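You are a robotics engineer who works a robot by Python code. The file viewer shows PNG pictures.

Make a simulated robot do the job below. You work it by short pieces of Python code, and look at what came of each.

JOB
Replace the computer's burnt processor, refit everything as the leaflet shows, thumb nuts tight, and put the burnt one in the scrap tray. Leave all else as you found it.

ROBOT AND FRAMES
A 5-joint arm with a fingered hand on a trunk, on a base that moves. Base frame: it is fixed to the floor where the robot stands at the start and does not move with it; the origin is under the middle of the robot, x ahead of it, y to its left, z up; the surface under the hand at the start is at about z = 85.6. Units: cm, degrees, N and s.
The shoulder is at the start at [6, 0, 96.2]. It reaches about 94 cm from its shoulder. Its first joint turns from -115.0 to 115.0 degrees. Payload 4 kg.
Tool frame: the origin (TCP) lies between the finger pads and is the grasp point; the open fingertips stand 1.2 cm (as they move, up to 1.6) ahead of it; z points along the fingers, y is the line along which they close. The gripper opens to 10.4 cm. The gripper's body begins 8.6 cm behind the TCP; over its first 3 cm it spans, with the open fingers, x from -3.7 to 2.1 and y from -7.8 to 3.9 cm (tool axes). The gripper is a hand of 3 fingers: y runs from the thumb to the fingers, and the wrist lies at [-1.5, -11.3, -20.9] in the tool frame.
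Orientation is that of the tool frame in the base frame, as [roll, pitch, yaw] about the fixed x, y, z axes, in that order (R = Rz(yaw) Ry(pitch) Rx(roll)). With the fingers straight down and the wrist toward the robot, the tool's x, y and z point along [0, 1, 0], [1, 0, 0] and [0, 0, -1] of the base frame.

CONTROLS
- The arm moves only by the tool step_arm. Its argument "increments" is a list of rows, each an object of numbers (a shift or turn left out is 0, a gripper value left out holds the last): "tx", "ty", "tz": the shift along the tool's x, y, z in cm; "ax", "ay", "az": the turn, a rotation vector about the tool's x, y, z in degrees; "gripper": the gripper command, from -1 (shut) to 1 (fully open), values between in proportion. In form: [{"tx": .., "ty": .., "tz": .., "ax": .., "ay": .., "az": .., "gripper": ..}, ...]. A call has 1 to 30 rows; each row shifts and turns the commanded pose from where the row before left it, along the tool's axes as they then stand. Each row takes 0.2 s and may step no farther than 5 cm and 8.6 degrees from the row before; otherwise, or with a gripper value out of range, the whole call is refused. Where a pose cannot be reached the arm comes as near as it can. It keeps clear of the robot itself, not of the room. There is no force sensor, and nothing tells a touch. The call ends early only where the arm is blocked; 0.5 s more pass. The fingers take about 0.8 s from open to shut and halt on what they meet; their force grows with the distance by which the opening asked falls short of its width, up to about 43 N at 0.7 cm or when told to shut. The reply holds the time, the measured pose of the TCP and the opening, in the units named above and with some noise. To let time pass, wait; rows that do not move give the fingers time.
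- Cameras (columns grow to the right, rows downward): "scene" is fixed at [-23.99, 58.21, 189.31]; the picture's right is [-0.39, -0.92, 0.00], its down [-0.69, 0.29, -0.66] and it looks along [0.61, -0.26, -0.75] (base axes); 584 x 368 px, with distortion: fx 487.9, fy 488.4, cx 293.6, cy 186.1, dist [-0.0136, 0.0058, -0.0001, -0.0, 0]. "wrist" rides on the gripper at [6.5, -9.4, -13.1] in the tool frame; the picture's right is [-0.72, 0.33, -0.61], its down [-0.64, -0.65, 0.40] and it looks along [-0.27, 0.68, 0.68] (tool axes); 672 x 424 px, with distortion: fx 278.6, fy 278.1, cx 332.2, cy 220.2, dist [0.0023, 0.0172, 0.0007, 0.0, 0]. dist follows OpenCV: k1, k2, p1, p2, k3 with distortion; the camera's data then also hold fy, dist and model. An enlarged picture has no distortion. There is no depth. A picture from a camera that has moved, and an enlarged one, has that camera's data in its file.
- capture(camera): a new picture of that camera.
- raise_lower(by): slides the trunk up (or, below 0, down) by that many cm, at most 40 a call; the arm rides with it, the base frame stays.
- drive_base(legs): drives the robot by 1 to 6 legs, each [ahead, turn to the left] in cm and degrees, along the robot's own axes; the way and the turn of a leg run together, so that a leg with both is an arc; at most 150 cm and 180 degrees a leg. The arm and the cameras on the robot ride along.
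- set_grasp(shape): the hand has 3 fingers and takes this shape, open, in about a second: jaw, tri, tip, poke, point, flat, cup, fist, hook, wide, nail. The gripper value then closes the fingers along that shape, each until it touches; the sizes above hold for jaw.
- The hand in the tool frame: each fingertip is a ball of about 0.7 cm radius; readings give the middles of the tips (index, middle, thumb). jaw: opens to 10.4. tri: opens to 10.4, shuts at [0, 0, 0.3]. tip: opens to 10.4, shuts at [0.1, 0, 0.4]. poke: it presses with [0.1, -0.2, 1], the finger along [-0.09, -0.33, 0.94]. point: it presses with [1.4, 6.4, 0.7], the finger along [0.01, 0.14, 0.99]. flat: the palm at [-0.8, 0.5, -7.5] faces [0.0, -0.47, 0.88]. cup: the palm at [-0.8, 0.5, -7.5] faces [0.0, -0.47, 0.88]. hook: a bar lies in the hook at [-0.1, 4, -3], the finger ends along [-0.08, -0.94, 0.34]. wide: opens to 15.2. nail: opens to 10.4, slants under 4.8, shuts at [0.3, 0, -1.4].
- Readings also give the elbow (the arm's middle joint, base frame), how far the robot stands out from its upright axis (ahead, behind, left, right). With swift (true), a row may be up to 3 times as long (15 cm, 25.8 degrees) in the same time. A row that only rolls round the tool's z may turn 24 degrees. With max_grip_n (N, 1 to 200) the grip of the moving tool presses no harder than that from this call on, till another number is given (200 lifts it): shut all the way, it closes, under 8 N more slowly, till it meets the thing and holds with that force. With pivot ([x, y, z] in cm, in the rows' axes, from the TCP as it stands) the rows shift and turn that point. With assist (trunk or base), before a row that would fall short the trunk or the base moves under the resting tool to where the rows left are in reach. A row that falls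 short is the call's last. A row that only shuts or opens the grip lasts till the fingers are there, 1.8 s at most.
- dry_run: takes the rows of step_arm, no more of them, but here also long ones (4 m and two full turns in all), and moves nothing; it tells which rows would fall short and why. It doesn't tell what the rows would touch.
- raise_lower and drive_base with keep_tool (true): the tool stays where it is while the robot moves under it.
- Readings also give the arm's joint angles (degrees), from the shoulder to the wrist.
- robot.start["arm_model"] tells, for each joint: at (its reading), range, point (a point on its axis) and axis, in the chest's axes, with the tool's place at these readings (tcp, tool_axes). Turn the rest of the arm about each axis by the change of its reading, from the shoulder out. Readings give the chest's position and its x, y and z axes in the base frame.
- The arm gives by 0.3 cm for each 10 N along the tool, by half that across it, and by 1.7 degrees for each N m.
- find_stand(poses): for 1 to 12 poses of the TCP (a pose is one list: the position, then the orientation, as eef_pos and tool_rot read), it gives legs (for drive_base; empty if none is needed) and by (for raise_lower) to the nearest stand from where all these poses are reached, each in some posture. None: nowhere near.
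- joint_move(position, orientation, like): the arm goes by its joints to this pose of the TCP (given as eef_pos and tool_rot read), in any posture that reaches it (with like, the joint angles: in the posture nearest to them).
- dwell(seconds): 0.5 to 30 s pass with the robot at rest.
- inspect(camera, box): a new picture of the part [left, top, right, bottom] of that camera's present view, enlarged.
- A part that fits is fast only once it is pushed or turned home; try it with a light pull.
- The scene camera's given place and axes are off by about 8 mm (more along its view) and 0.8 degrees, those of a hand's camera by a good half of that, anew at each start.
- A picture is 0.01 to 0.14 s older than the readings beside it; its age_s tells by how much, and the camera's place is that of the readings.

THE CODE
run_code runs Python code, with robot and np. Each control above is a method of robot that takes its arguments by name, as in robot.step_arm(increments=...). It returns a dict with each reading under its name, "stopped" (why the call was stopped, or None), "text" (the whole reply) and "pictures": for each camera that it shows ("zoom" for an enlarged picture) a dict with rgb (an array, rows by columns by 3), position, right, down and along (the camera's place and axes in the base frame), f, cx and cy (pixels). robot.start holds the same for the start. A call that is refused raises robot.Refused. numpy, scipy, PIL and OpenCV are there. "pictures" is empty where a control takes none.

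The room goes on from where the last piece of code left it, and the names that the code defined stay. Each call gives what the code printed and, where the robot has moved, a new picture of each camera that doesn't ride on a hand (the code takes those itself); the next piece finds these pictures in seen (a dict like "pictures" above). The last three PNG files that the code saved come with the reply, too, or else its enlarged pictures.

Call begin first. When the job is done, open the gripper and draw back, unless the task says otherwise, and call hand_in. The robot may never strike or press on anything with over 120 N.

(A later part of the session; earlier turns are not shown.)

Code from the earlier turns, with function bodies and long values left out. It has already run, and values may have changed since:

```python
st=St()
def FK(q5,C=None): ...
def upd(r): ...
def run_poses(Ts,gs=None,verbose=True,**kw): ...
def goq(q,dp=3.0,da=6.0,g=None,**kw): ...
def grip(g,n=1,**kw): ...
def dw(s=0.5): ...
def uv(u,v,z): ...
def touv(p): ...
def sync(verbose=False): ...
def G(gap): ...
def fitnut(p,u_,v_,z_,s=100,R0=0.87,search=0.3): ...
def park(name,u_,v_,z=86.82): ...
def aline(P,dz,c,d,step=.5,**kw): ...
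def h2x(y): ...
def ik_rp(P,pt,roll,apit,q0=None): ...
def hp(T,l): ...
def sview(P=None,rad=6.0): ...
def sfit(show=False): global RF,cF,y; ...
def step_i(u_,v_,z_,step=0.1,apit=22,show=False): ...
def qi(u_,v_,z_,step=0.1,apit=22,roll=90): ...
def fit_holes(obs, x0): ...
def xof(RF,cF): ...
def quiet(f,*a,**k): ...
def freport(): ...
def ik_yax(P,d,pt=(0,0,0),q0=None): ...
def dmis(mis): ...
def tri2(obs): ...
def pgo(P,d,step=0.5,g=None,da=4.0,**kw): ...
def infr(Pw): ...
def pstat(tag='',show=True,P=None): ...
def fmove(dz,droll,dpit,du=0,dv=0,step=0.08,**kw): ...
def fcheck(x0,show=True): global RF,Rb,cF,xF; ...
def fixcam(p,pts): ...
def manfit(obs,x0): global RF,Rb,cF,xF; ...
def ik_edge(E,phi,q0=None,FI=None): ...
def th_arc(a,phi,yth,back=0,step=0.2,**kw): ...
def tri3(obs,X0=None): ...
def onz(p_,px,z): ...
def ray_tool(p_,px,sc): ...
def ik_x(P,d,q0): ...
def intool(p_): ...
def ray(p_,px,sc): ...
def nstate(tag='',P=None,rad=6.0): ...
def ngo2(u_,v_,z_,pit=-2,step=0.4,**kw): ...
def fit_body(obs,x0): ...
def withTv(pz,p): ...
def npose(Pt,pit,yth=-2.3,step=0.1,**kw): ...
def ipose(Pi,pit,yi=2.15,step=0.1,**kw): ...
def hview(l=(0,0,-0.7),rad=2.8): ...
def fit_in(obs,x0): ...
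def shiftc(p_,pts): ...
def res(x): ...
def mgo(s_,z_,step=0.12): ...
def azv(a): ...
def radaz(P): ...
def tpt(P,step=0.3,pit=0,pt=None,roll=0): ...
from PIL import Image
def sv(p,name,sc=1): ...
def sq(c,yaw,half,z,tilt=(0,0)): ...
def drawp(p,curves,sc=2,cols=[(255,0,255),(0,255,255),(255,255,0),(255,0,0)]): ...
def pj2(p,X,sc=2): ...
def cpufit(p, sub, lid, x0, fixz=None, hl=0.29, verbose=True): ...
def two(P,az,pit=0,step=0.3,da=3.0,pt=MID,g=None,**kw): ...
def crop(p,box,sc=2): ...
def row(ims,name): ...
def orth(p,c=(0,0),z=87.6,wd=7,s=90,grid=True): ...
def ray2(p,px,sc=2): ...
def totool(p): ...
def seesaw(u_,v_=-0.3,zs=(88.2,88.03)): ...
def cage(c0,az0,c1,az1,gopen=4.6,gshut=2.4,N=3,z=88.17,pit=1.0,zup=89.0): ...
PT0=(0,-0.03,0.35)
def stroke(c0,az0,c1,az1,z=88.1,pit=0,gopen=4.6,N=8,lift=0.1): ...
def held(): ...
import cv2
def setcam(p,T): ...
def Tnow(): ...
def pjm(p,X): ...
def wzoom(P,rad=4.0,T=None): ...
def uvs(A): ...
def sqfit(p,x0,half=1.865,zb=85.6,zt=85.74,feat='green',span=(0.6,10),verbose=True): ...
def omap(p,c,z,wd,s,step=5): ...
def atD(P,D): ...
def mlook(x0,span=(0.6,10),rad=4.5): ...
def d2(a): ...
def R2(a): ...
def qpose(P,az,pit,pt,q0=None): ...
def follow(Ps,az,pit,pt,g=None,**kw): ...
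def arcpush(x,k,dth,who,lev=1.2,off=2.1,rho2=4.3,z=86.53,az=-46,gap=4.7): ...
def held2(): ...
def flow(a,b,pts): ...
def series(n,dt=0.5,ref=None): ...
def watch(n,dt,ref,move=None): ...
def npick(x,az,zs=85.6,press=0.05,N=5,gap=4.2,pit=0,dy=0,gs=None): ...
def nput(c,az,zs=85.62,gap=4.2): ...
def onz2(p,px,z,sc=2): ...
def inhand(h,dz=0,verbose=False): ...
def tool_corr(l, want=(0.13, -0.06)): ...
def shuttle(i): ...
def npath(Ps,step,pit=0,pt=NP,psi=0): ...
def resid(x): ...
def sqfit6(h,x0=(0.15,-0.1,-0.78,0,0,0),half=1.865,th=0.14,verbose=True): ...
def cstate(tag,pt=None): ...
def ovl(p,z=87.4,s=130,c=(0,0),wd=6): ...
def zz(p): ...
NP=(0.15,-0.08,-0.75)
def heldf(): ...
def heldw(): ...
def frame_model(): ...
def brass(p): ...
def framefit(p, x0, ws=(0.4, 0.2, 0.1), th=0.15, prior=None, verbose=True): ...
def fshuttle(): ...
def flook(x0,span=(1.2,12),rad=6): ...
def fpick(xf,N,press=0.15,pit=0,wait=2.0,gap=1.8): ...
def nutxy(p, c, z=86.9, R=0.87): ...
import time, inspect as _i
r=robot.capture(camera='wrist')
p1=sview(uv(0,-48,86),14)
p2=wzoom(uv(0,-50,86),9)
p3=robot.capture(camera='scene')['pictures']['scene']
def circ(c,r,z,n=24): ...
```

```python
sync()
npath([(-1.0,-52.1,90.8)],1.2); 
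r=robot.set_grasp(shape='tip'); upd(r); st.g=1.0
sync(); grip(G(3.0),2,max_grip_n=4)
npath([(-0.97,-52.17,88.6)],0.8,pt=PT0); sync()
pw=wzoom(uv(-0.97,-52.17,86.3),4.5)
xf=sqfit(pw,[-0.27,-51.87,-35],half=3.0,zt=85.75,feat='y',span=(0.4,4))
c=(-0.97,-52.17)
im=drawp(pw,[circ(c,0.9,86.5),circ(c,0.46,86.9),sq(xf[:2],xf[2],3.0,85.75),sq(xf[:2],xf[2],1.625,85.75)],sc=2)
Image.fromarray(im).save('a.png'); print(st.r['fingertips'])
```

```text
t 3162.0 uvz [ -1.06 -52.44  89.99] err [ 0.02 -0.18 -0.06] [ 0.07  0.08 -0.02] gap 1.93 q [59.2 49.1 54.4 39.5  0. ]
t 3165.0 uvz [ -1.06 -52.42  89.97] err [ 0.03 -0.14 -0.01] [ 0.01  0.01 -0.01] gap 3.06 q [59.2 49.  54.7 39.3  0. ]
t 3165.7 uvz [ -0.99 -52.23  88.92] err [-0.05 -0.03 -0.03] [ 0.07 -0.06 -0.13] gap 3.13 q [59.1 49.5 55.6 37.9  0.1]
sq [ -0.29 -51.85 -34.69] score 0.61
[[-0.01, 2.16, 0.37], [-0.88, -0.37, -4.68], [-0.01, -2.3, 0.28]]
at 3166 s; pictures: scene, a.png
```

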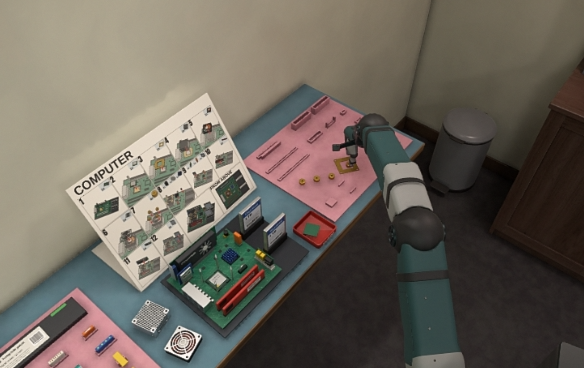

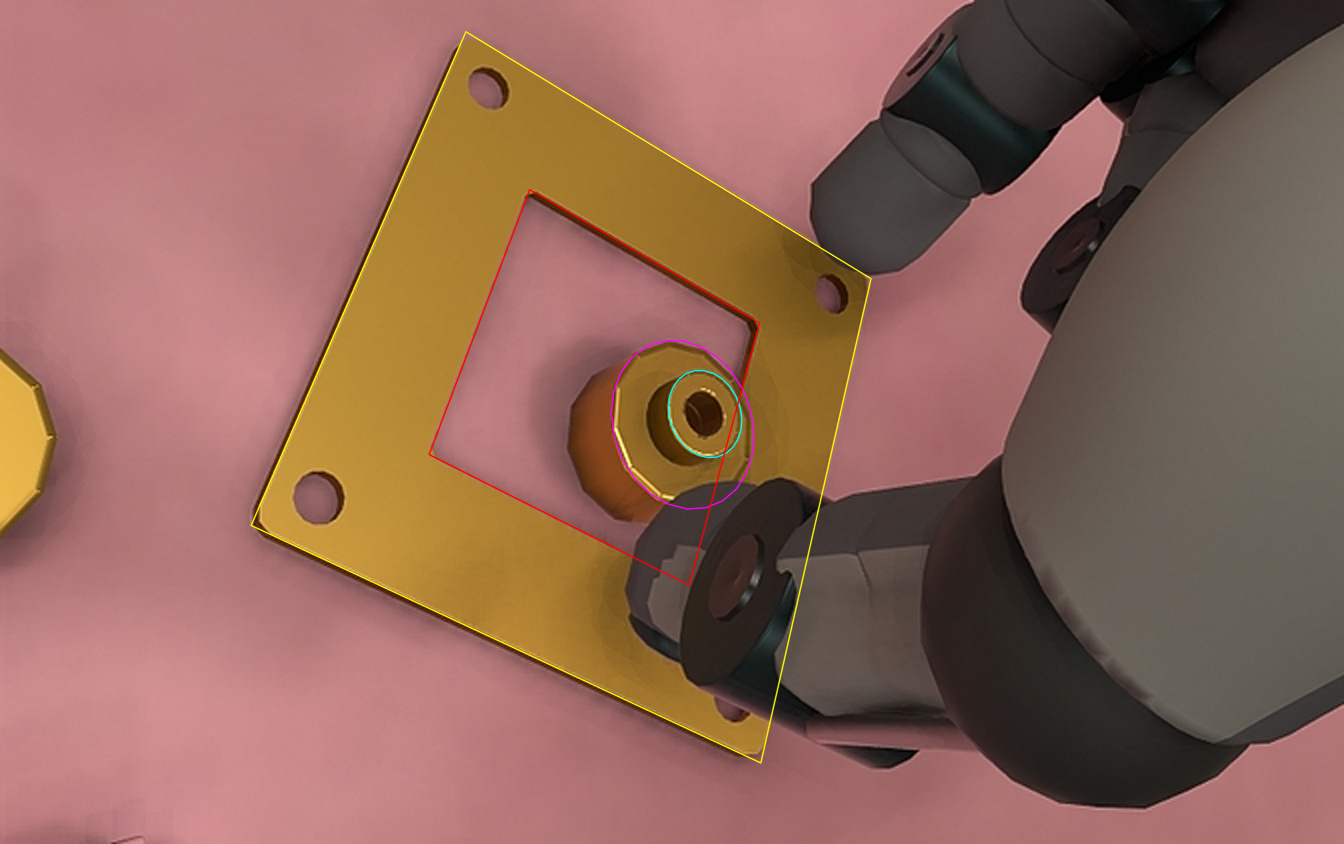

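```python
c=(-0.97,-52.15)
grip(G(2.4),2); sync()
npath([(*c,87.2)],0.5,pt=PT0); sync()
npath([(*c,86.62)],0.15,pt=PT0)
a=wzoom(uv(*c,86.3),4.5)
grip(G(1.3),4,max_grip_n=4); print(st.r['fingertips'])
b=wzoom(uv(*c,86.3),4.5)
npath([(*c,87.3)],0.2,pt=PT0); print(st.r['fingertips'])
d=wzoom(uv(*c,86.8),4.5)
row([a['rgb'],b['rgb'],d['rgb']],'a.png')
```

```text
t 3167.1 uvz [ -1.01 -52.23  88.92] err [-0.09 -0.04 -0.05] [ 0.08 -0.04 -0.12] gap 2.45 q [59.1 49.5 55.6 37.9  0.1]
t 3168.2 uvz [ -1.13 -52.21  87.64] err [-0.18 -0.04  0.09] [ 0.07 -0.06 -0.14] gap 2.46 q [59.1 49.8 57.2 35.9  0.1]
t 3169.4 uvz [ -0.97 -52.16  87.07] err [-0.02  0.01  0.1 ] [ 0.07 -0.06 -0.14] gap 2.48 q [59.  50.1 57.7 35.2  0.2]
t 3170.7 uvz [ -0.97 -52.15  87.06] err [-0.02  0.02  0.09] [ 0.07 -0.06 -0.14] gap 1.64 q [59.  50.1 57.7 35.1  0.2]
[[-0.06, 1.36, 0.41], [-0.87, -0.31, -5.38], [0.03, -1.42, 0.21]]
t 3172.0 uvz [ -0.87 -52.28  87.56] err [ 0.08 -0.11 -0.09] [ 0.14  0.01 -0.14] gap 1.38 q [59.1 50.1 56.7 36.2  0.1]
[[0.07, 1.2, 0.32], [-0.9, -0.35, -5.48], [0.11, -1.33, 0.32]]
at 3172 s; pictures: scene
```

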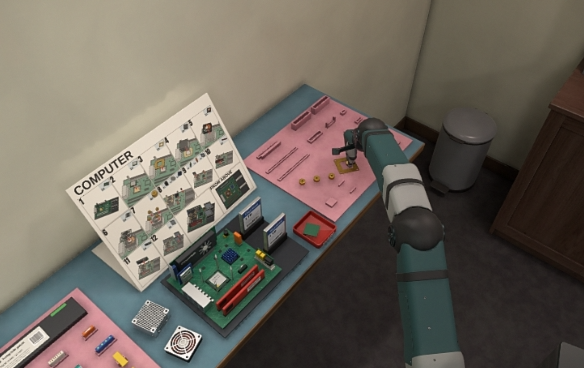

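```python
import os
print(os.getcwd())
def strip(ims,name='a.png'):
    ims=[np.asarray(x['rgb'] if isinstance(x,dict) else x) for x in ims]
    h=min(i.shape[0] for i in ims)
    Image.fromarray(np.hstack([cv2.resize(i,(int(i.shape[1]*h/i.shape[0]),h)) for i in ims])).save(name)
strip([a,b,d],'b.png')
```

```text
/workdir/runs/start0
at 3172 s; pictures: none, as the robot has not moved
```

View /workdir/runs/start0/b.png

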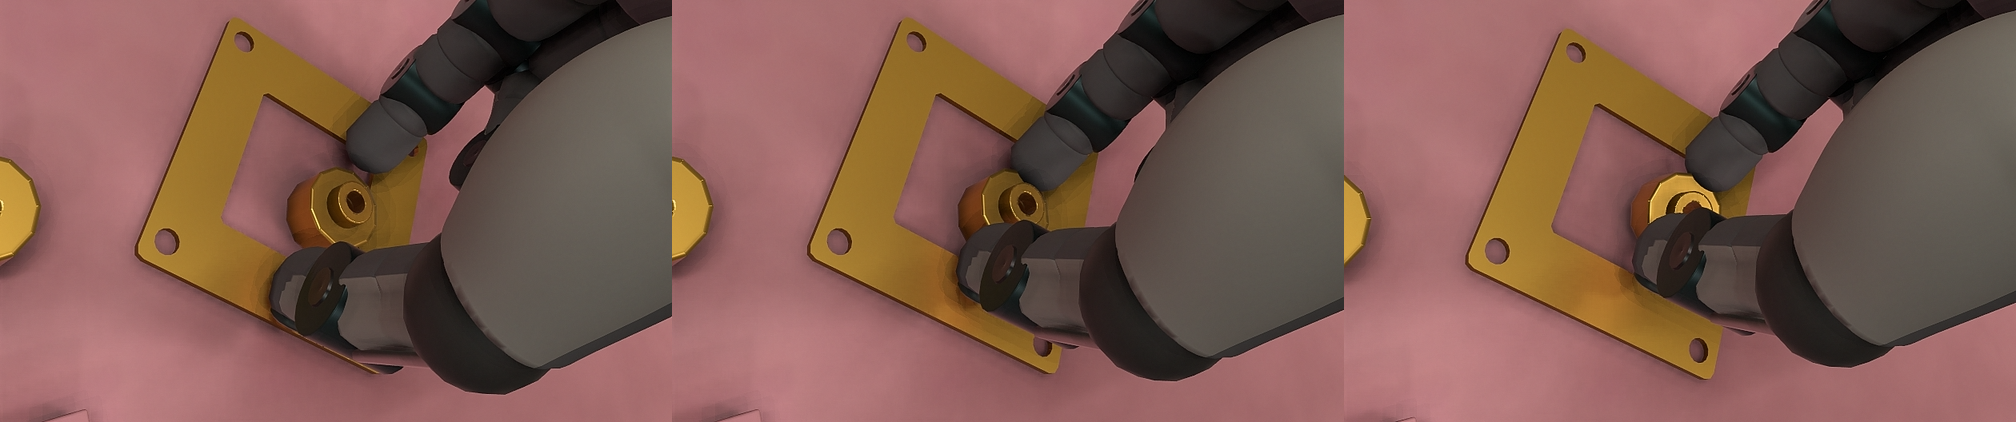

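```python
def strip(ims,name='a.png',W=1600):
    ims=[np.asarray(x['rgb'] if isinstance(x,dict) else x) for x in ims]
    h=min(i.shape[0] for i in ims)
    o=np.hstack([cv2.resize(i,(int(i.shape[1]*h/i.shape[0]),h)) for i in ims])
    if o.shape[1]>W: o=cv2.resize(o,(W,int(o.shape[0]*W/o.shape[1])),interpolation=cv2.INTER_AREA)
    Image.fromarray(o).save(name)
d=wzoom(uv(*c,86.8),2.5); s=sview(uv(*c,86.5),4)
strip([d,s]); print(st.r['fingertips'],st.r['finger_gap'])
```

```text
[[0.07, 1.2, 0.32], [-0.9, -0.35, -5.48], [0.11, -1.33, 0.32]] 1.38
at 3172 s; pictures: a.png
```

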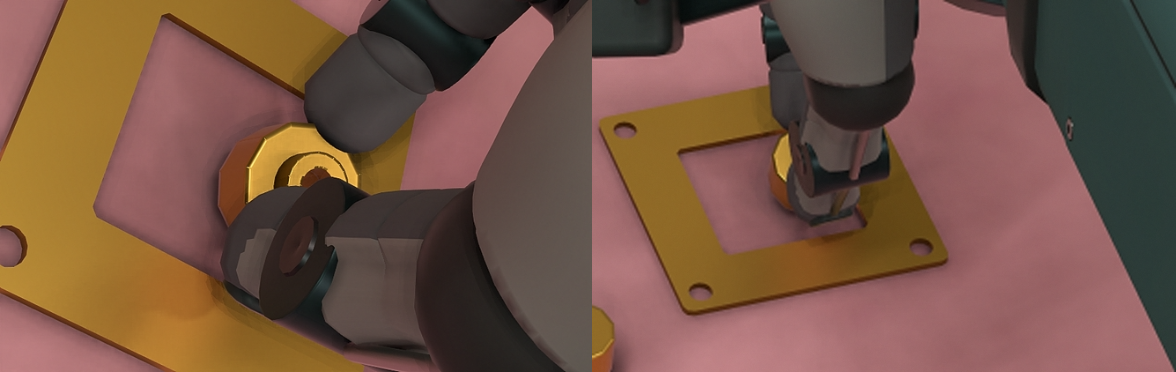

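```python
npath([(*c,87.7)],0.2,pt=PT0); print(st.r['fingertips'])
d2_=wzoom(uv(*c,87.2),2.5); s=sview(uv(*c,86.5),4)
strip([d2_,s])
```

```text
t 3173.1 uvz [ -1.06 -52.04  88.01] err [-0.11  0.13 -0.04] [ 0.07 -0.06 -0.13] gap 1.2 q [59.1 49.6 57.  36.4  0.1]
[[0.12, 1.16, 0.25], [-0.9, -0.28, -5.26], [0.05, -1.04, 0.23]]
at 3173 s; pictures: scene, a.png
```

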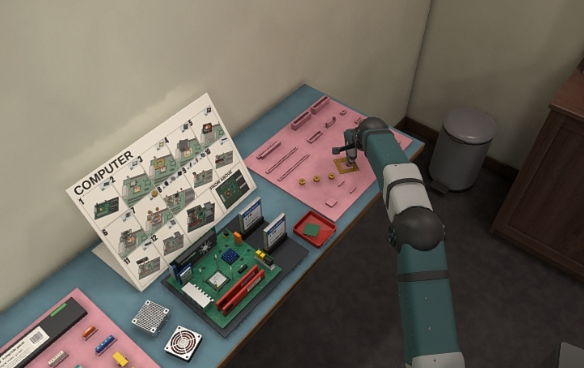

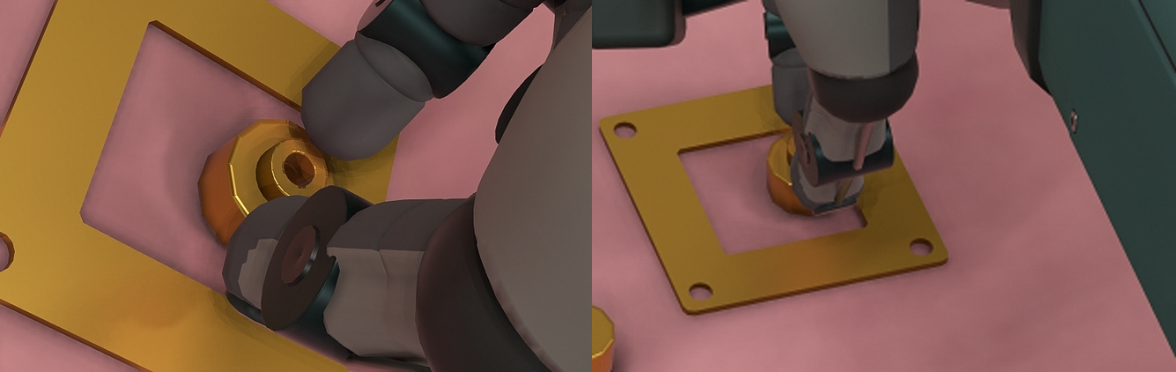

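```python
grip(G(2.6),2); npath([(*c,89.2)],0.6,pt=PT0)
r=robot.set_grasp(shape='nail'); upd(r); st.g=1.0
sync(); grip(G(2.6),4,max_grip_n=5); sync()
npath([(*c,87.4)],0.5); sync()
pw=wzoom(uv(*c,86.3),3.5)
im=drawp(pw,[circ(c,0.9,86.5),circ(c,0.46,86.9),sq(xf[:2],xf[2],1.625,85.75)],sc=2)
Image.fromarray(im).save('a.png'); print(st.r['fingertips'])
```

```text
t 3173.9 uvz [ -1.06 -52.03  88.03] err [-0.12  0.14 -0.02] [ 0.07 -0.06 -0.13] gap 2.68 q [59.1 49.5 57.  36.4  0.1]
t 3174.9 uvz [ -0.95 -52.1   89.54] err [-0.    0.07 -0.01] [ 0.07 -0.06 -0.14] gap 2.72 q [59.1 49.  55.4 38.5  0.1]
t 3179.8 uvz [ -0.94 -52.11  89.55] err [-0.01  0.04 -0.  ] [ 0.08 -0.05 -0.14] gap 2.62 q [59.1 49.  55.4 38.4  0.1]
t 3181.5 uvz [ -1.2  -52.37  86.68] err [-0.15 -0.06  0.03] [ 0.07 -0.06  0.09] gap 2.61 q [59.3 50.3 57.8 34.8  0. ]
[[0.15, 2.0, -1.41], [-0.9, -0.44, -4.63], [0.16, -2.12, -1.5]]
at 3181 s; pictures: scene, a.png
```

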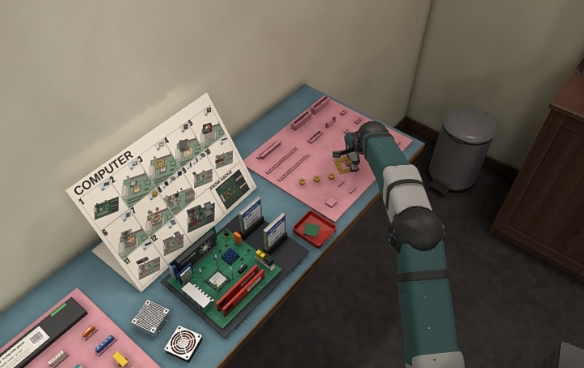

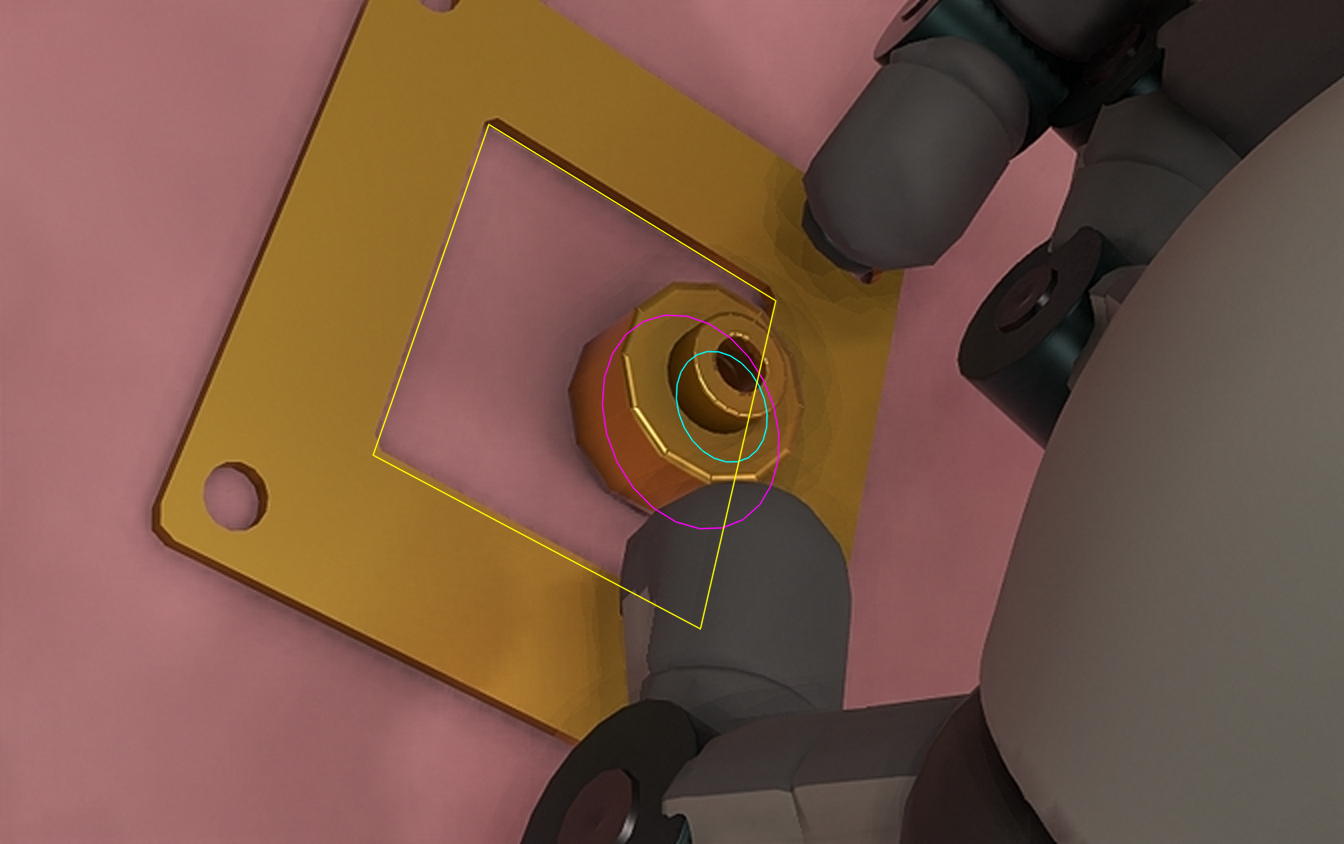

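```python
P=onz(pw,(738/2,364/2),86.9) if True else None
print(P)
```

```text
[  1.12 -49.37  86.9 ]
at 3181 s; pictures: none, as the robot has not moved
```

```python
print(onz2(pw,(738/2,364/2),86.9))
```

```text
[  1.12 -49.37  86.9 ]
at 3181 s; pictures: none, as the robot has not moved
```

```python
P=onz2(pw,(739,364),86.9); print(P); c=tuple(P[:2])
assert np.hypot(c[0]+0.8,c[1]+52.3)<0.7
npath([(*c,87.0)],0.3); sync()
npath([(*c,85.8)],0.2); print(hp(st.T,NP))
a=wzoom(uv(*c,86.3),3.5)
grip(G(1.2),5,max_grip_n=5); print(st.r['fingertips'])
b=wzoom(uv(*c,86.3),3.5)
npath([(*c,86.5)],0.2); print(st.r['fingertips'])
d=wzoom(uv(*c,86.8),3.5)
strip([a,b,d])
```

```text
[ -0.65 -52.45  86.9 ]
t 3182.4 uvz [ -0.73 -52.66  86.15] err [ 0.   -0.05 -0.1 ] [0.07 0.08 0.09] gap 2.61 q [59.2 51.7 56.  35.2  0. ]
t 3184.1 uvz [ -0.7  -52.64  85.09] err [ 0.04 -0.03  0.04] [-0.    0.01  0.08] gap 2.61 q [59.2 52.4 56.5 34.   0. ]
[ -0.65 -52.47  85.84]
t 3186.2 uvz [ -0.69 -52.65  85.08] err [ 0.04 -0.04  0.03] [-0.    0.01  0.08] gap 1.31 q [59.2 52.4 56.5 34.   0. ]
[[0.34, 1.26, -1.28], [-0.9, -0.42, -5.34], [0.18, -1.63, -1.52]]
t 3187.5 uvz [ -0.49 -52.67  85.83] err [ 0.24 -0.07  0.08] [ 0.07 -0.06  0.09] gap 1.22 q [59.1 52.1 55.9 34.9  0.1]
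[[0.32, 1.35, -1.33], [-0.88, -0.39, -5.12], [0.18, -1.63, -1.52]]
at 3187 s; pictures: scene, a.png
```

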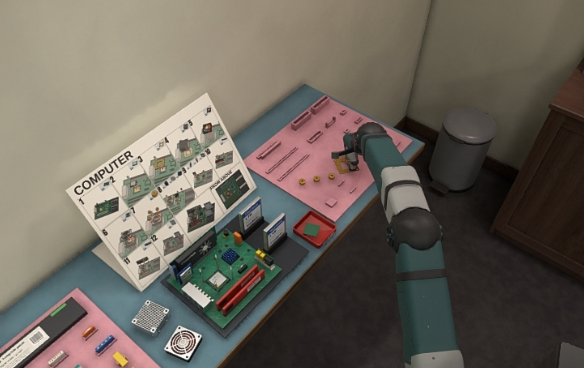

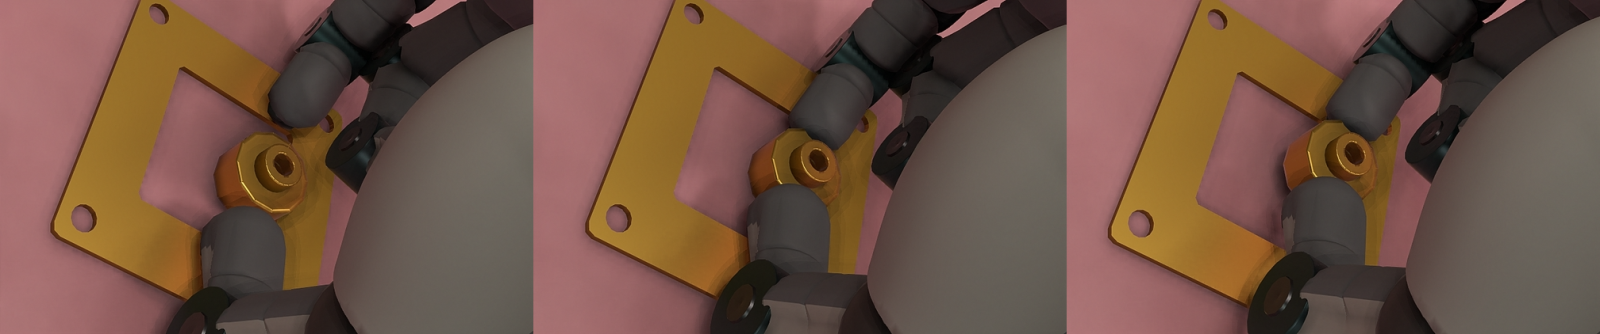

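```python
c4=(-3.2,-59.8)
npath([(*c4,86.5)],0.7); sync(); print(st.r['fingertips'])
a=wzoom(uv(*c4,86.6),3.5)
npath([(*c4,85.8)],0.15); print(hp(st.T,NP))
grip(G(2.6),4); b=wzoom(uv(*c4,86.3),3.5)
npath([(*c4,88.3)],0.5); d=wzoom(uv(*c4,86.3),4.5)
strip([a,b,d])
```

```text
t 3190.2 uvz [ -3.32 -59.79  85.8 ] err [-0.02  0.16  0.05] [-0.07 -0.06  0.02] gap 1.24 q [64.3 61.4 38.8 42.6  0. ]
[[0.32, 1.35, -1.33], [-0.82, -0.37, -4.89], [0.27, -1.63, -1.55]]
t 3191.6 uvz [ -3.26 -59.91  85.04] err [ 0.04  0.04 -0.01] [-0.15 -0.12  0.01] gap 1.24 q [64.3 61.8 39.2 41.7  0. ]
[ -3.2  -59.75  85.79]
t 3193.1 uvz [ -3.26 -59.91  85.01] err [ 0.04  0.04 -0.04] [-0.15 -0.12  0.01] gap 2.67 q [64.3 61.8 39.2 41.8  0. ]
t 3194.7 uvz [ -3.33 -59.96  87.53] err [-0.03 -0.01 -0.02] [-0.15 -0.12  0.02] gap 2.67 q [64.3 61.6 35.6 45.6  0. ]
at 3195 s; pictures: scene, a.png
```

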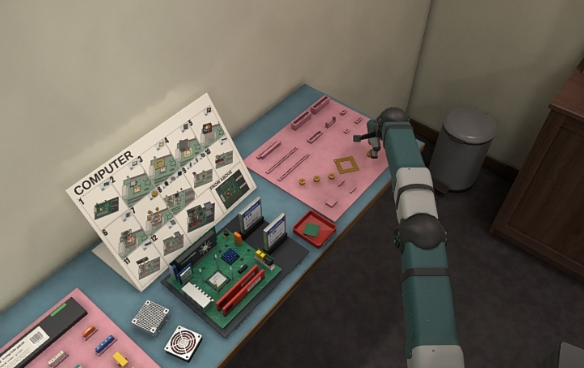

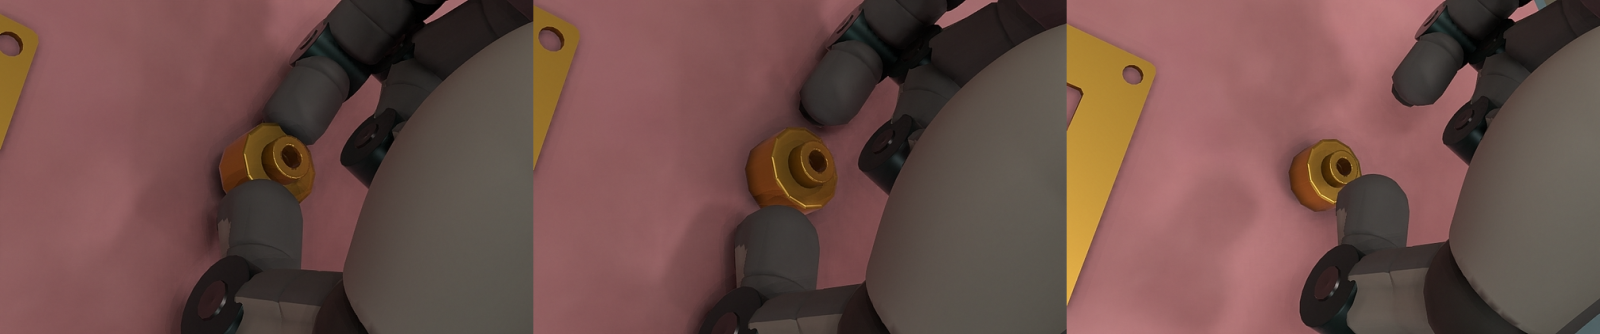

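```python
npath([(-9.5,-55,88.3)],1.5); sync()
pw=wzoom(uv(-10.3,-52,85.6),7)
L=lambda u,z:np.array([uv(u,v,z) for v in np.linspace(-58,-44,15)])
im=drawp(pw,[L(-10.3,85.6),L(-13.5,85.2)],sc=2)
Image.fromarray(im).save('a.png')
s=sview(uv(-10.3,-46,85.6),6); sv(s,'b.png',2)
```

```text
t 3196.3 uvz [ -9.67 -54.92  87.44] err [-0.07  0.23 -0.11] [-0.07 -0.18 -0.03] gap 2.67 q [65.6 41.5 72.2 29.   0.2]
at 3196 s; pictures: scene, a.png, b.png
```

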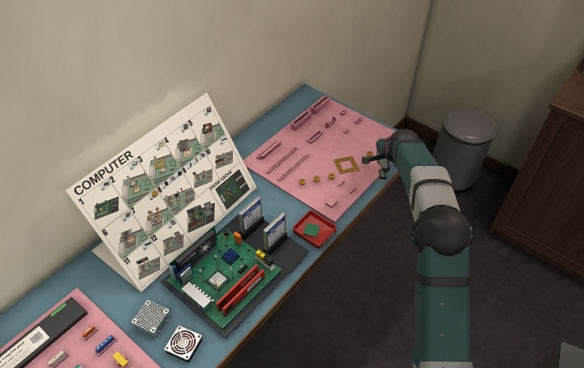

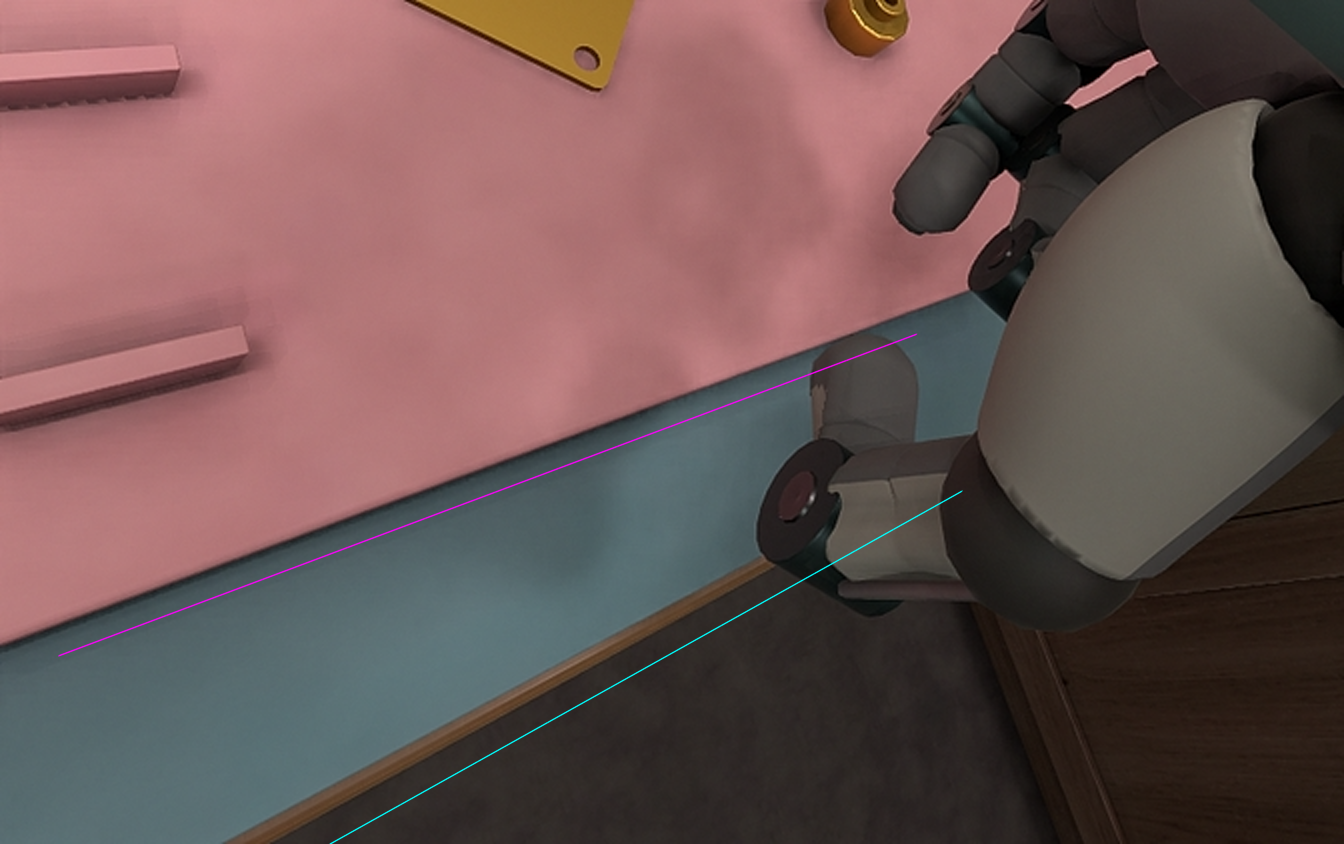

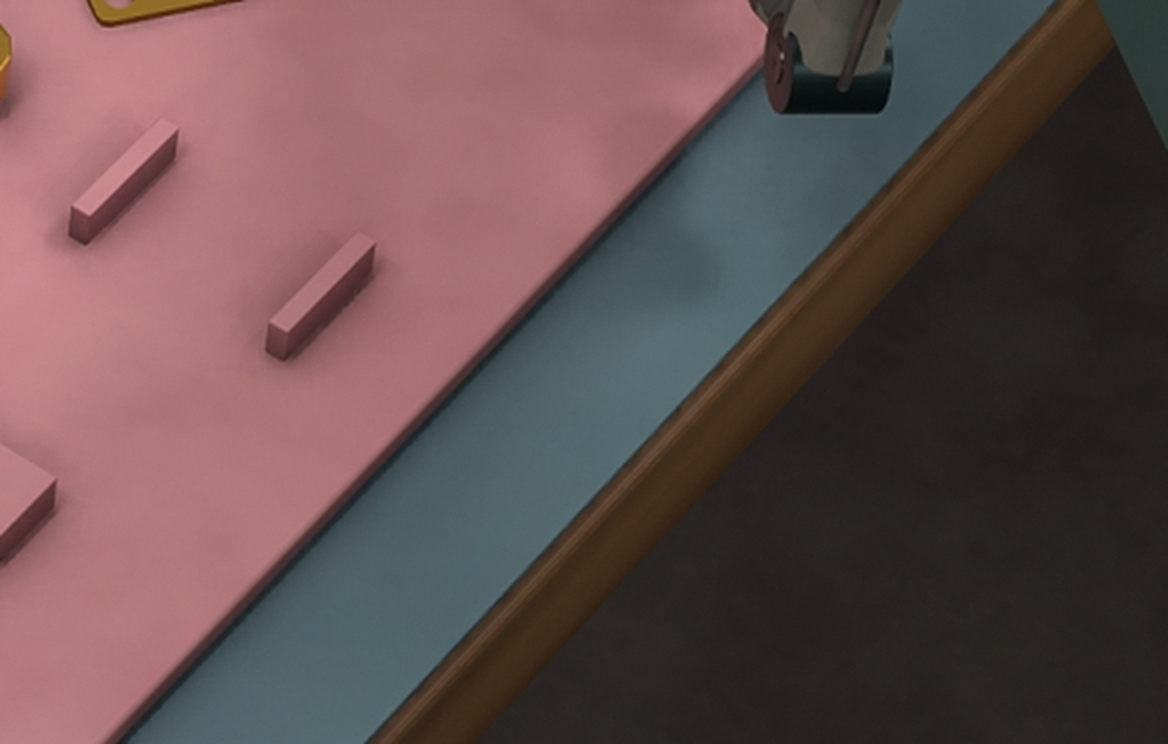

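```python
for z in (86.1,86.2,86.3):
    print(z,onz2(pw,(176,45),z),onz2(pw,(180,68),z),onz2(pw,(241,325),z),onz2(pw,(247,350),z))
print('bottom',onz2(pw,(177,92),85.6),onz2(pw,(246,360),85.6))
npath([(-9.5,-55,88.6),(-3.5,-50.5,88.6)],1.5); sync()
pw=wzoom(uv(-2,-49,85.8),6)
xf=sqfit(pw,xf,half=3.0,zt=85.75,feat='y',span=(0.4,4))
def rect(u0,u1,v0,v1,z): return np.array([uv(u0,v0,z),uv(u1,v0,z),uv(u1,v1,z),uv(u0,v1,z),uv(u0,v0,z)])
im=drawp(pw,[sq(xf[:2],xf[2],3.0,85.75),rect(-3.7,-3.3,-46.35,-43.65,86.2),circ((0.02,-44.85),0.9,86.9)],sc=2); Image.fromarray(im).save('a.png')
```

```text
86.1 [ -3.15 -46.28  86.1 ] [ -3.5  -46.26  86.1 ] [ -7.21 -46.29  86.1 ] [ -7.55 -46.29  86.1 ]
86.2 [ -3.2  -46.26  86.2 ] [ -3.55 -46.24  86.2 ] [ -7.23 -46.27  86.2 ] [ -7.57 -46.27  86.2 ]
86.3 [ -3.25 -46.24  86.3 ] [ -3.6  -46.22  86.3 ] [ -7.25 -46.25  86.3 ] [ -7.59 -46.25  86.3 ]
bottom [ -3.63 -46.27  85.6 ] [ -7.57 -46.36  85.6 ]
t 3198.0 uvz [ -3.47 -50.74  87.76] err [ 0.12 -0.08 -0.09] [0.01 0.01 0.07] gap 2.67 q [59.7 43.5 68.  31.4  0. ]
sq [ -0.14 -51.86 -34.79] score 0.49
at 3198 s; pictures: scene, a.png
```

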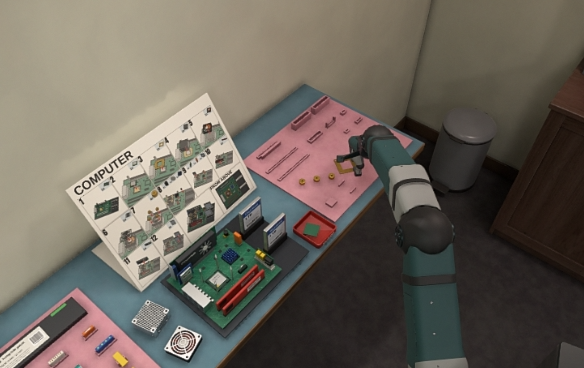

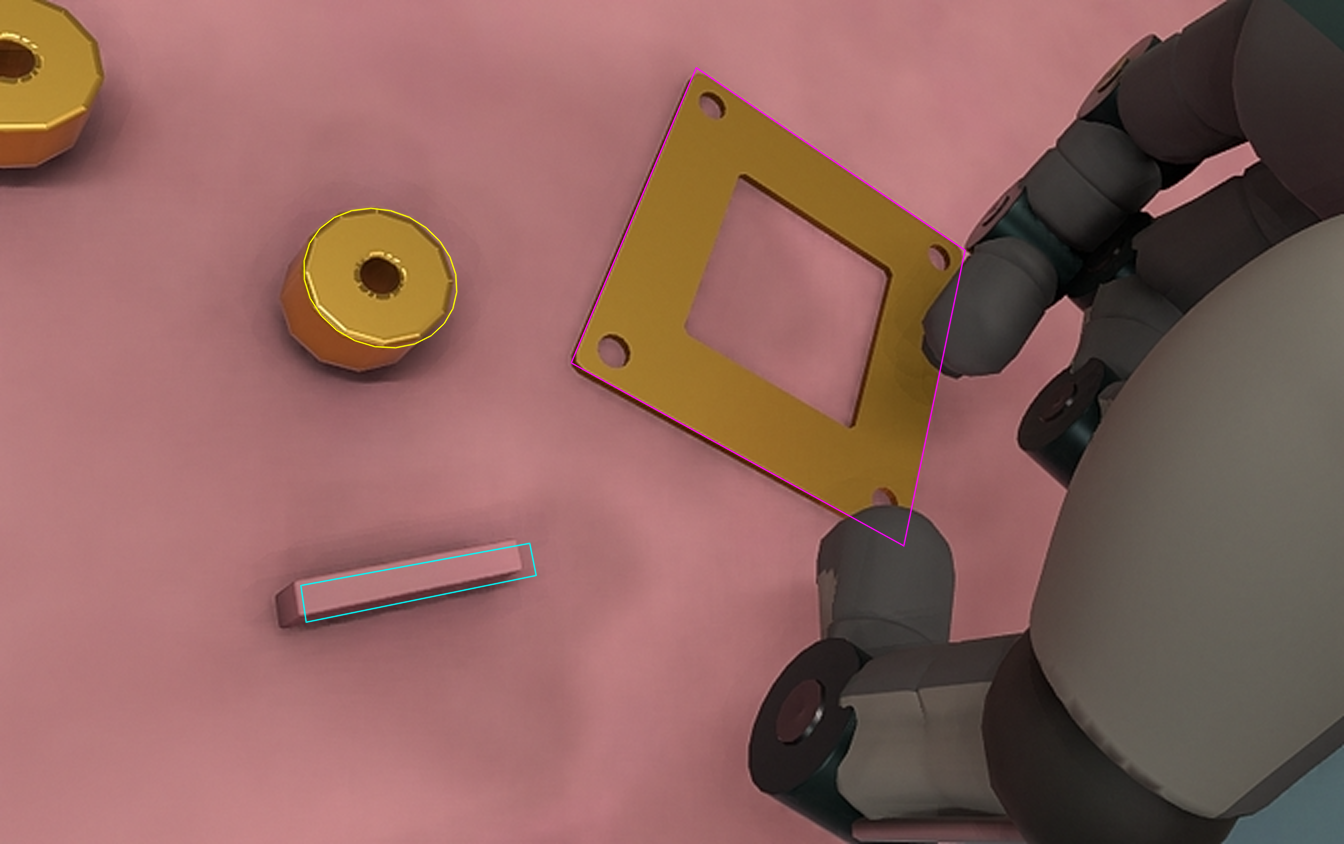

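```python
xf=np.array([-0.2,-51.86,-34.8]); cs=xf[:2]-2.31*d2(xf[2])
grip(G(1.8),3); sync()
npath([(*cs,87.4),(*cs,86.2)],0.6); sync()
npath([(*cs,85.55)],0.2); print(hp(st.T,NP))
grip(-1,1,max_grip_n=7); quiet(dw,1.0); print(st.r['finger_gap'],st.r['fingertips'])
a=wzoom(uv(-1,-51,85.8),5); xa=sqfit(a,[-0.3,-52,-39],half=3.0,zt=85.75,feat='y',span=(0.4,6))
npath([(*cs,85.66)],0.1)
pre=np.array([-3.24,-47.98])
npath([(*pre,85.66)],0.35); print(hp(st.T,NP),st.r['fingertips'])
b=wzoom(uv(-2,-49,85.8),5); xb=sqfit(b,[*(pre+2.31*d2(-41.7)),-41.7],half=3.0,zt=85.75,feat='y',span=(0.6,8))
strip([a,b])
```

```text
t 3199.4 uvz [ -3.43 -50.71  87.78] err [ 0.15 -0.04 -0.05] [ 0.03 -0.12  0.06] gap 1.87 q [59.6 43.5 68.1 31.4  0.1]
t 3201.0 uvz [ -2.17 -50.92  85.6 ] err [ 0.01 -0.22  0.15] [ 0.15  0.02 -0.09] gap 1.87 q [59.  47.  65.8 30.2  0.2]
t 3202.0 uvz [ -2.26 -50.74  84.88] err [-0.08 -0.04  0.08] [ 0.22 -0.06 -0.1 ] gap 1.86 q [58.9 47.2 66.4 29.3  0.3]
[ -2.21 -50.58  85.63]
t 3202.7 uvz [ -2.26 -50.72  84.93] err [-0.08 -0.02  0.13] [ 0.15 -0.13 -0.1 ] gap 1.11 q [58.9 47.2 66.4 29.3  0.3]
0.98 [[0.33, 1.07, -1.42], [-0.92, -0.36, -5.48], [0.35, -1.25, -1.53]]
sq [ -0.4  -51.9  -39.62] score 0.33
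t 3204.2 uvz [ -2.27 -50.7   84.9 ] err [-0.09  0.   -0.01] [ 0.22 -0.06 -0.09] gap 0.97 q [58.9 47.2 66.3 29.4  0.3]
t 3206.3 uvz [ -3.46 -48.12  84.91] err [-0.14  0.01 -0.  ] [ 0.01 -0.13 -0.15] gap 0.94 q [58.1 42.3 75.  25.5  0.2]
[ -3.42 -47.96  85.66] [[0.33, 1.07, -1.42], [-0.92, -0.23, -5.91], [0.35, -1.25, -1.53]]
sq [ -1.55 -49.33 -38.75] score 0.3
at 3206 s; pictures: scene, a.png
```

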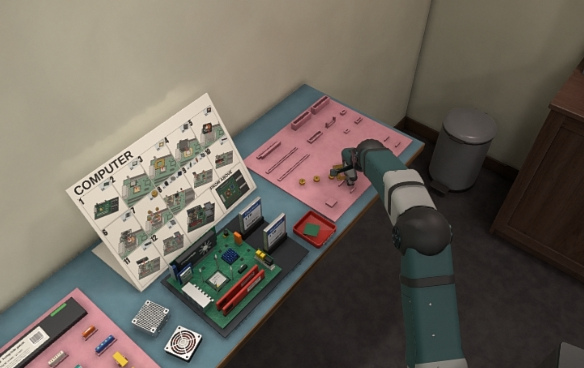

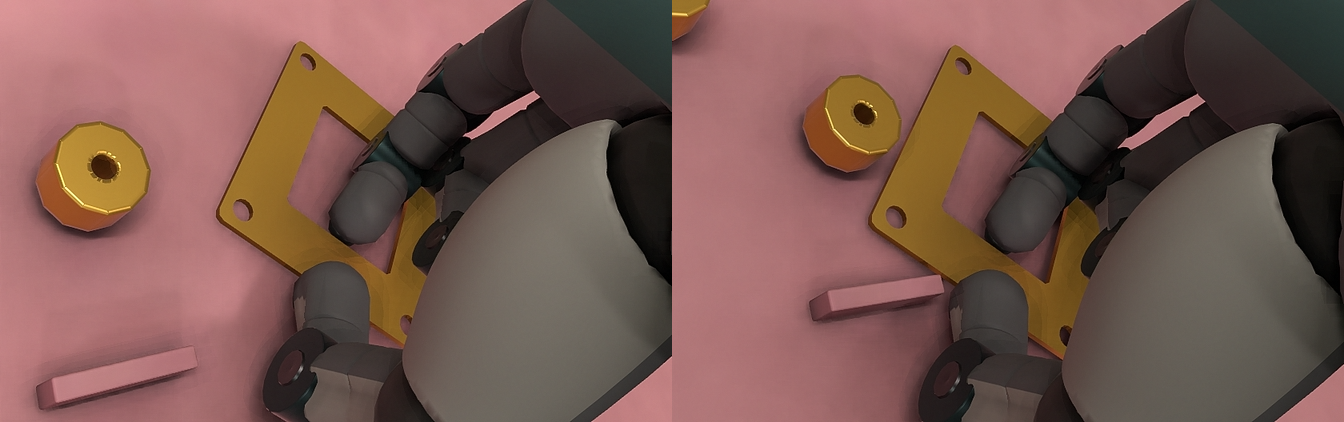

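```python
sync(); dr=d2(-41.7); fin=pre-1.6*dr
def tiltP(base,h): 
    th=np.degrees(np.arcsin(h/5.31)); return (*(base+dr*5.31*(1-np.cos(np.radians(th)))),85.64+h),-th
seq=[tiltP(pre,h) for h in (0.2,0.4,0.6,0.8,0.95)]+[tiltP(pre-dr*k,0.95) for k in (0.4,0.8,1.2,1.6,1.7)]+[tiltP(pre-dr*1.7,h) for h in (0.85,0.75)]
q=st.q; Ts=[]
for P,pit in seq:
    q=ik_rp(uv(*P),np.array(NP),0,37+pit,q0=q); Ts.append(FK(q))
print([np.round(np.degrees(np.arcsin(T[2,1])),1) for T in Ts])
```

```text
[np.float64(-2.0), np.float64(-4.2), np.float64(-6.4), np.float64(-8.6), np.float64(-10.2), np.float64(-10.2), np.float64(-10.2), np.float64(-10.2), np.float64(-10.2), np.float64(-10.2), np.float64(-9.1), np.float64(-8.0)]
at 3206 s; pictures: scene
```

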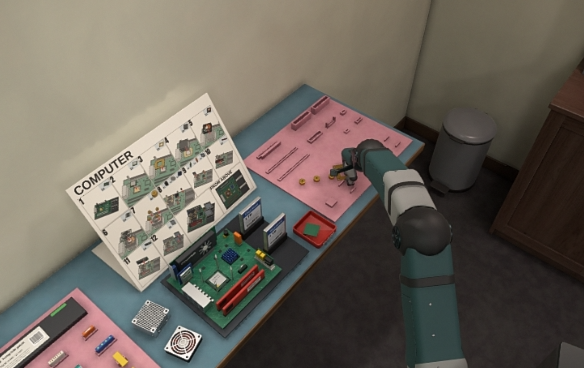

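```python
run_poses(Ts); print(hp(st.T,NP),st.r['fingertips'])
b=wzoom(uv(-3,-48,86),5); s=sview(uv(-3.5,-47.5,86),5)
strip([b,s])
```

```text
t 3209.1 uvz [ -4.76 -47.03  85.74] err [-0.17 -0.05  0.1 ] [-0.08 -0.08 -0.03] gap 0.94 q [58.1 43.7 69.1 38.3  0. ]
[ -4.64 -46.94  86.49] [[0.33, 1.07, -1.42], [-0.92, -0.23, -5.91], [0.35, -1.25, -1.53]]
at 3209 s; pictures: scene, a.png
```

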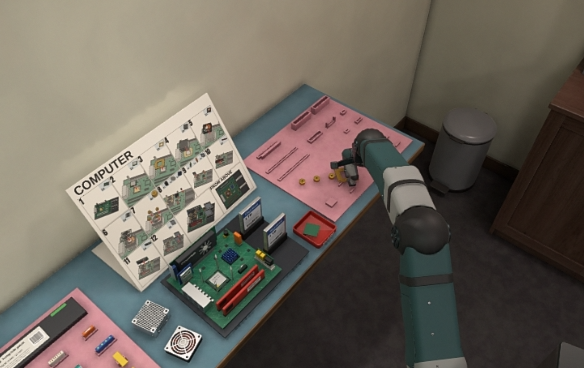

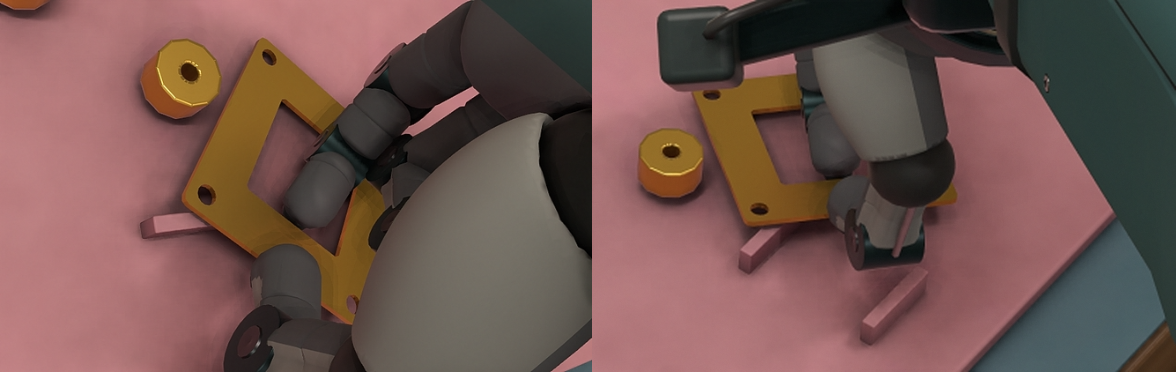

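```python
sync()
P,pit=tiltP(pre-dr*1.7,0.62)
npath([P],0.1,pit=-7.0); print(hp(st.T,NP))
grip(G(1.55),3); print(st.r['fingertips'])
pw=heldw(); x,im=framefit(setcam(pw,np.eye(4)),[0.15,2.2,-0.75,0,0,0])
Image.fromarray(im).save('a.png')
T=Tnow(); print(hp(T,x[:3]))
```

```text
t 3209.8 uvz [ -4.65 -47.08  85.57] err [-0.02 -0.11  0.06] [0.   0.01 0.19] gap 0.92 q [58.1 43.  70.8 36.2 -0.1]
[ -4.54 -46.97  86.32]
t 3211.3 uvz [ -4.67 -47.07  85.54] err [-0.04 -0.1   0.03] [0.07 0.09 0.19] gap 1.53 q [58.1 43.  70.8 36.2 -0.1]
[[0.24, 1.48, -1.48], [-0.87, -0.41, -4.81], [0.18, -1.55, -1.46]]
frame [ 0.34  2.22 -0.95  2.17 -0.61 -4.13] 148 med 0.38
[ -2.73 -48.36  86.2 ]
at 3211 s; pictures: scene, a.png
```

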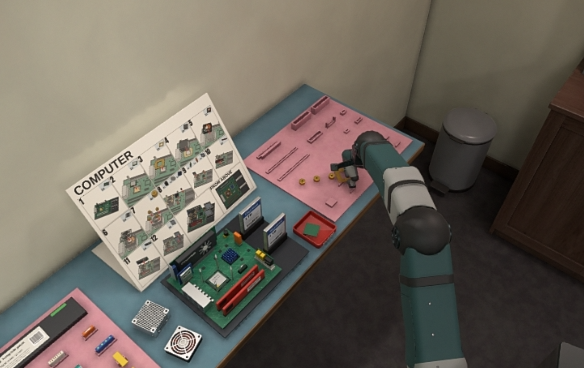

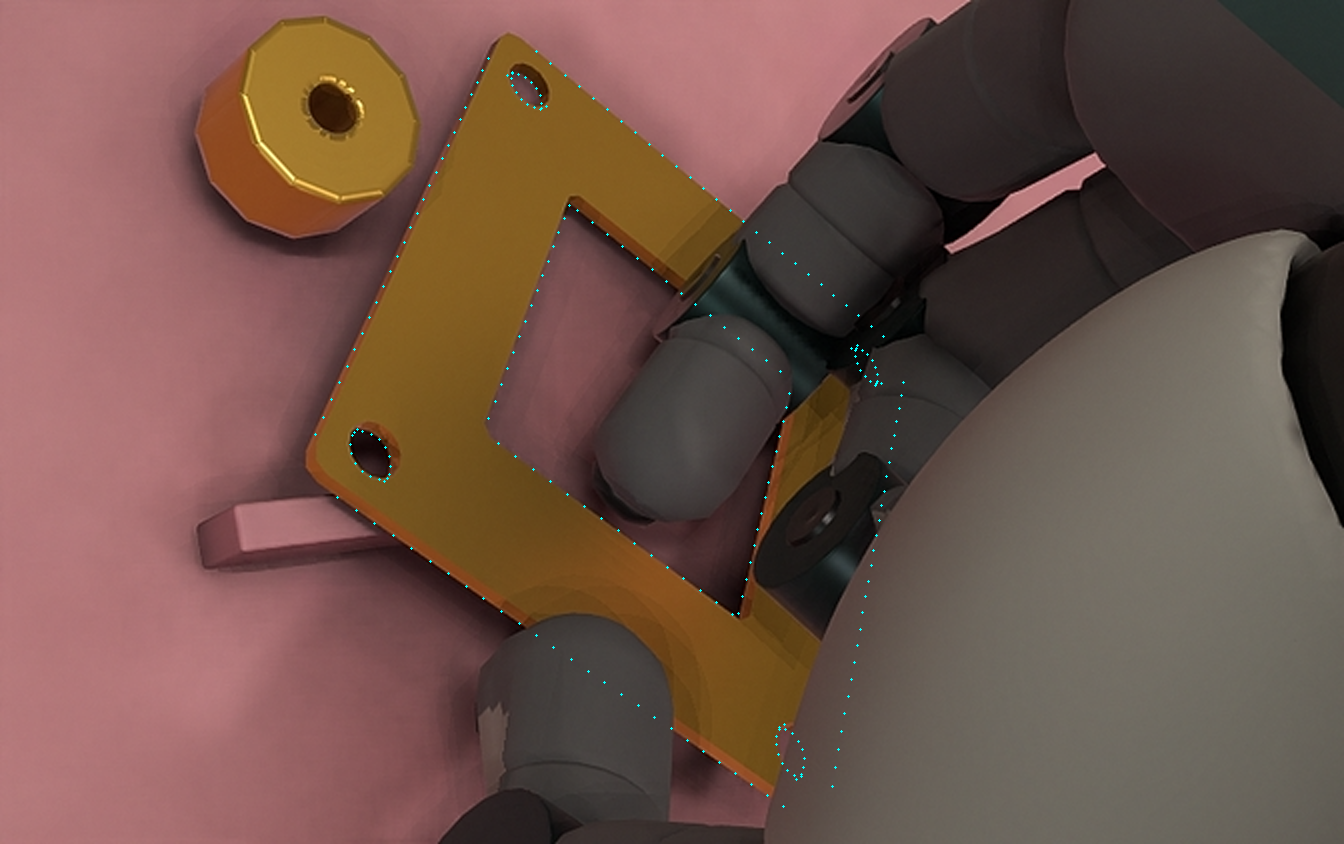

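```python
sync(); Pn=hp(st.Tc,NP); print(Pn, hp(T,(0.17,-0.09,-0.89)))
npath([(Pn[0],Pn[1],Pn[2]-0.12)],0.06,pit=-8.5); print(hp(st.T,NP))
grip(-1,1,max_grip_n=8)
for i in range(3): quiet(dw,0.5); print(st.r['finger_gap'],end=' ')
print(st.r['fingertips'])
pw=heldw(); x,im=framefit(setcam(pw,np.eye(4)),x)
Image.fromarray(im).save('a.png')
```

```text
[ -4.48 -46.86  86.27] [ -4.52 -46.91  86.42]
t 3212.1 uvz [ -4.63 -47.03  85.45] err [ 0.01 -0.09  0.05] [-0.07  0.08  0.08] gap 1.54 q [58.1 43.9 69.  38.4  0. ]
[ -4.5  -46.94  86.2 ]
t 3213.3 uvz [ -4.62 -47.04  85.45] err [ 0.02 -0.09  0.05] [-0.07  0.08  0.08] gap 0.94 q [58.1 43.9 69.  38.4  0. ]
0.93 0.93 0.93 [[0.27, 1.06, -1.47], [-0.84, -0.28, -5.35], [0.17, -1.33, -1.48]]
frame [ 0.32  2.34 -1.06 -5.4   4.12 -4.23] 119 med 0.39
at 3215 s; pictures: scene, a.png
```

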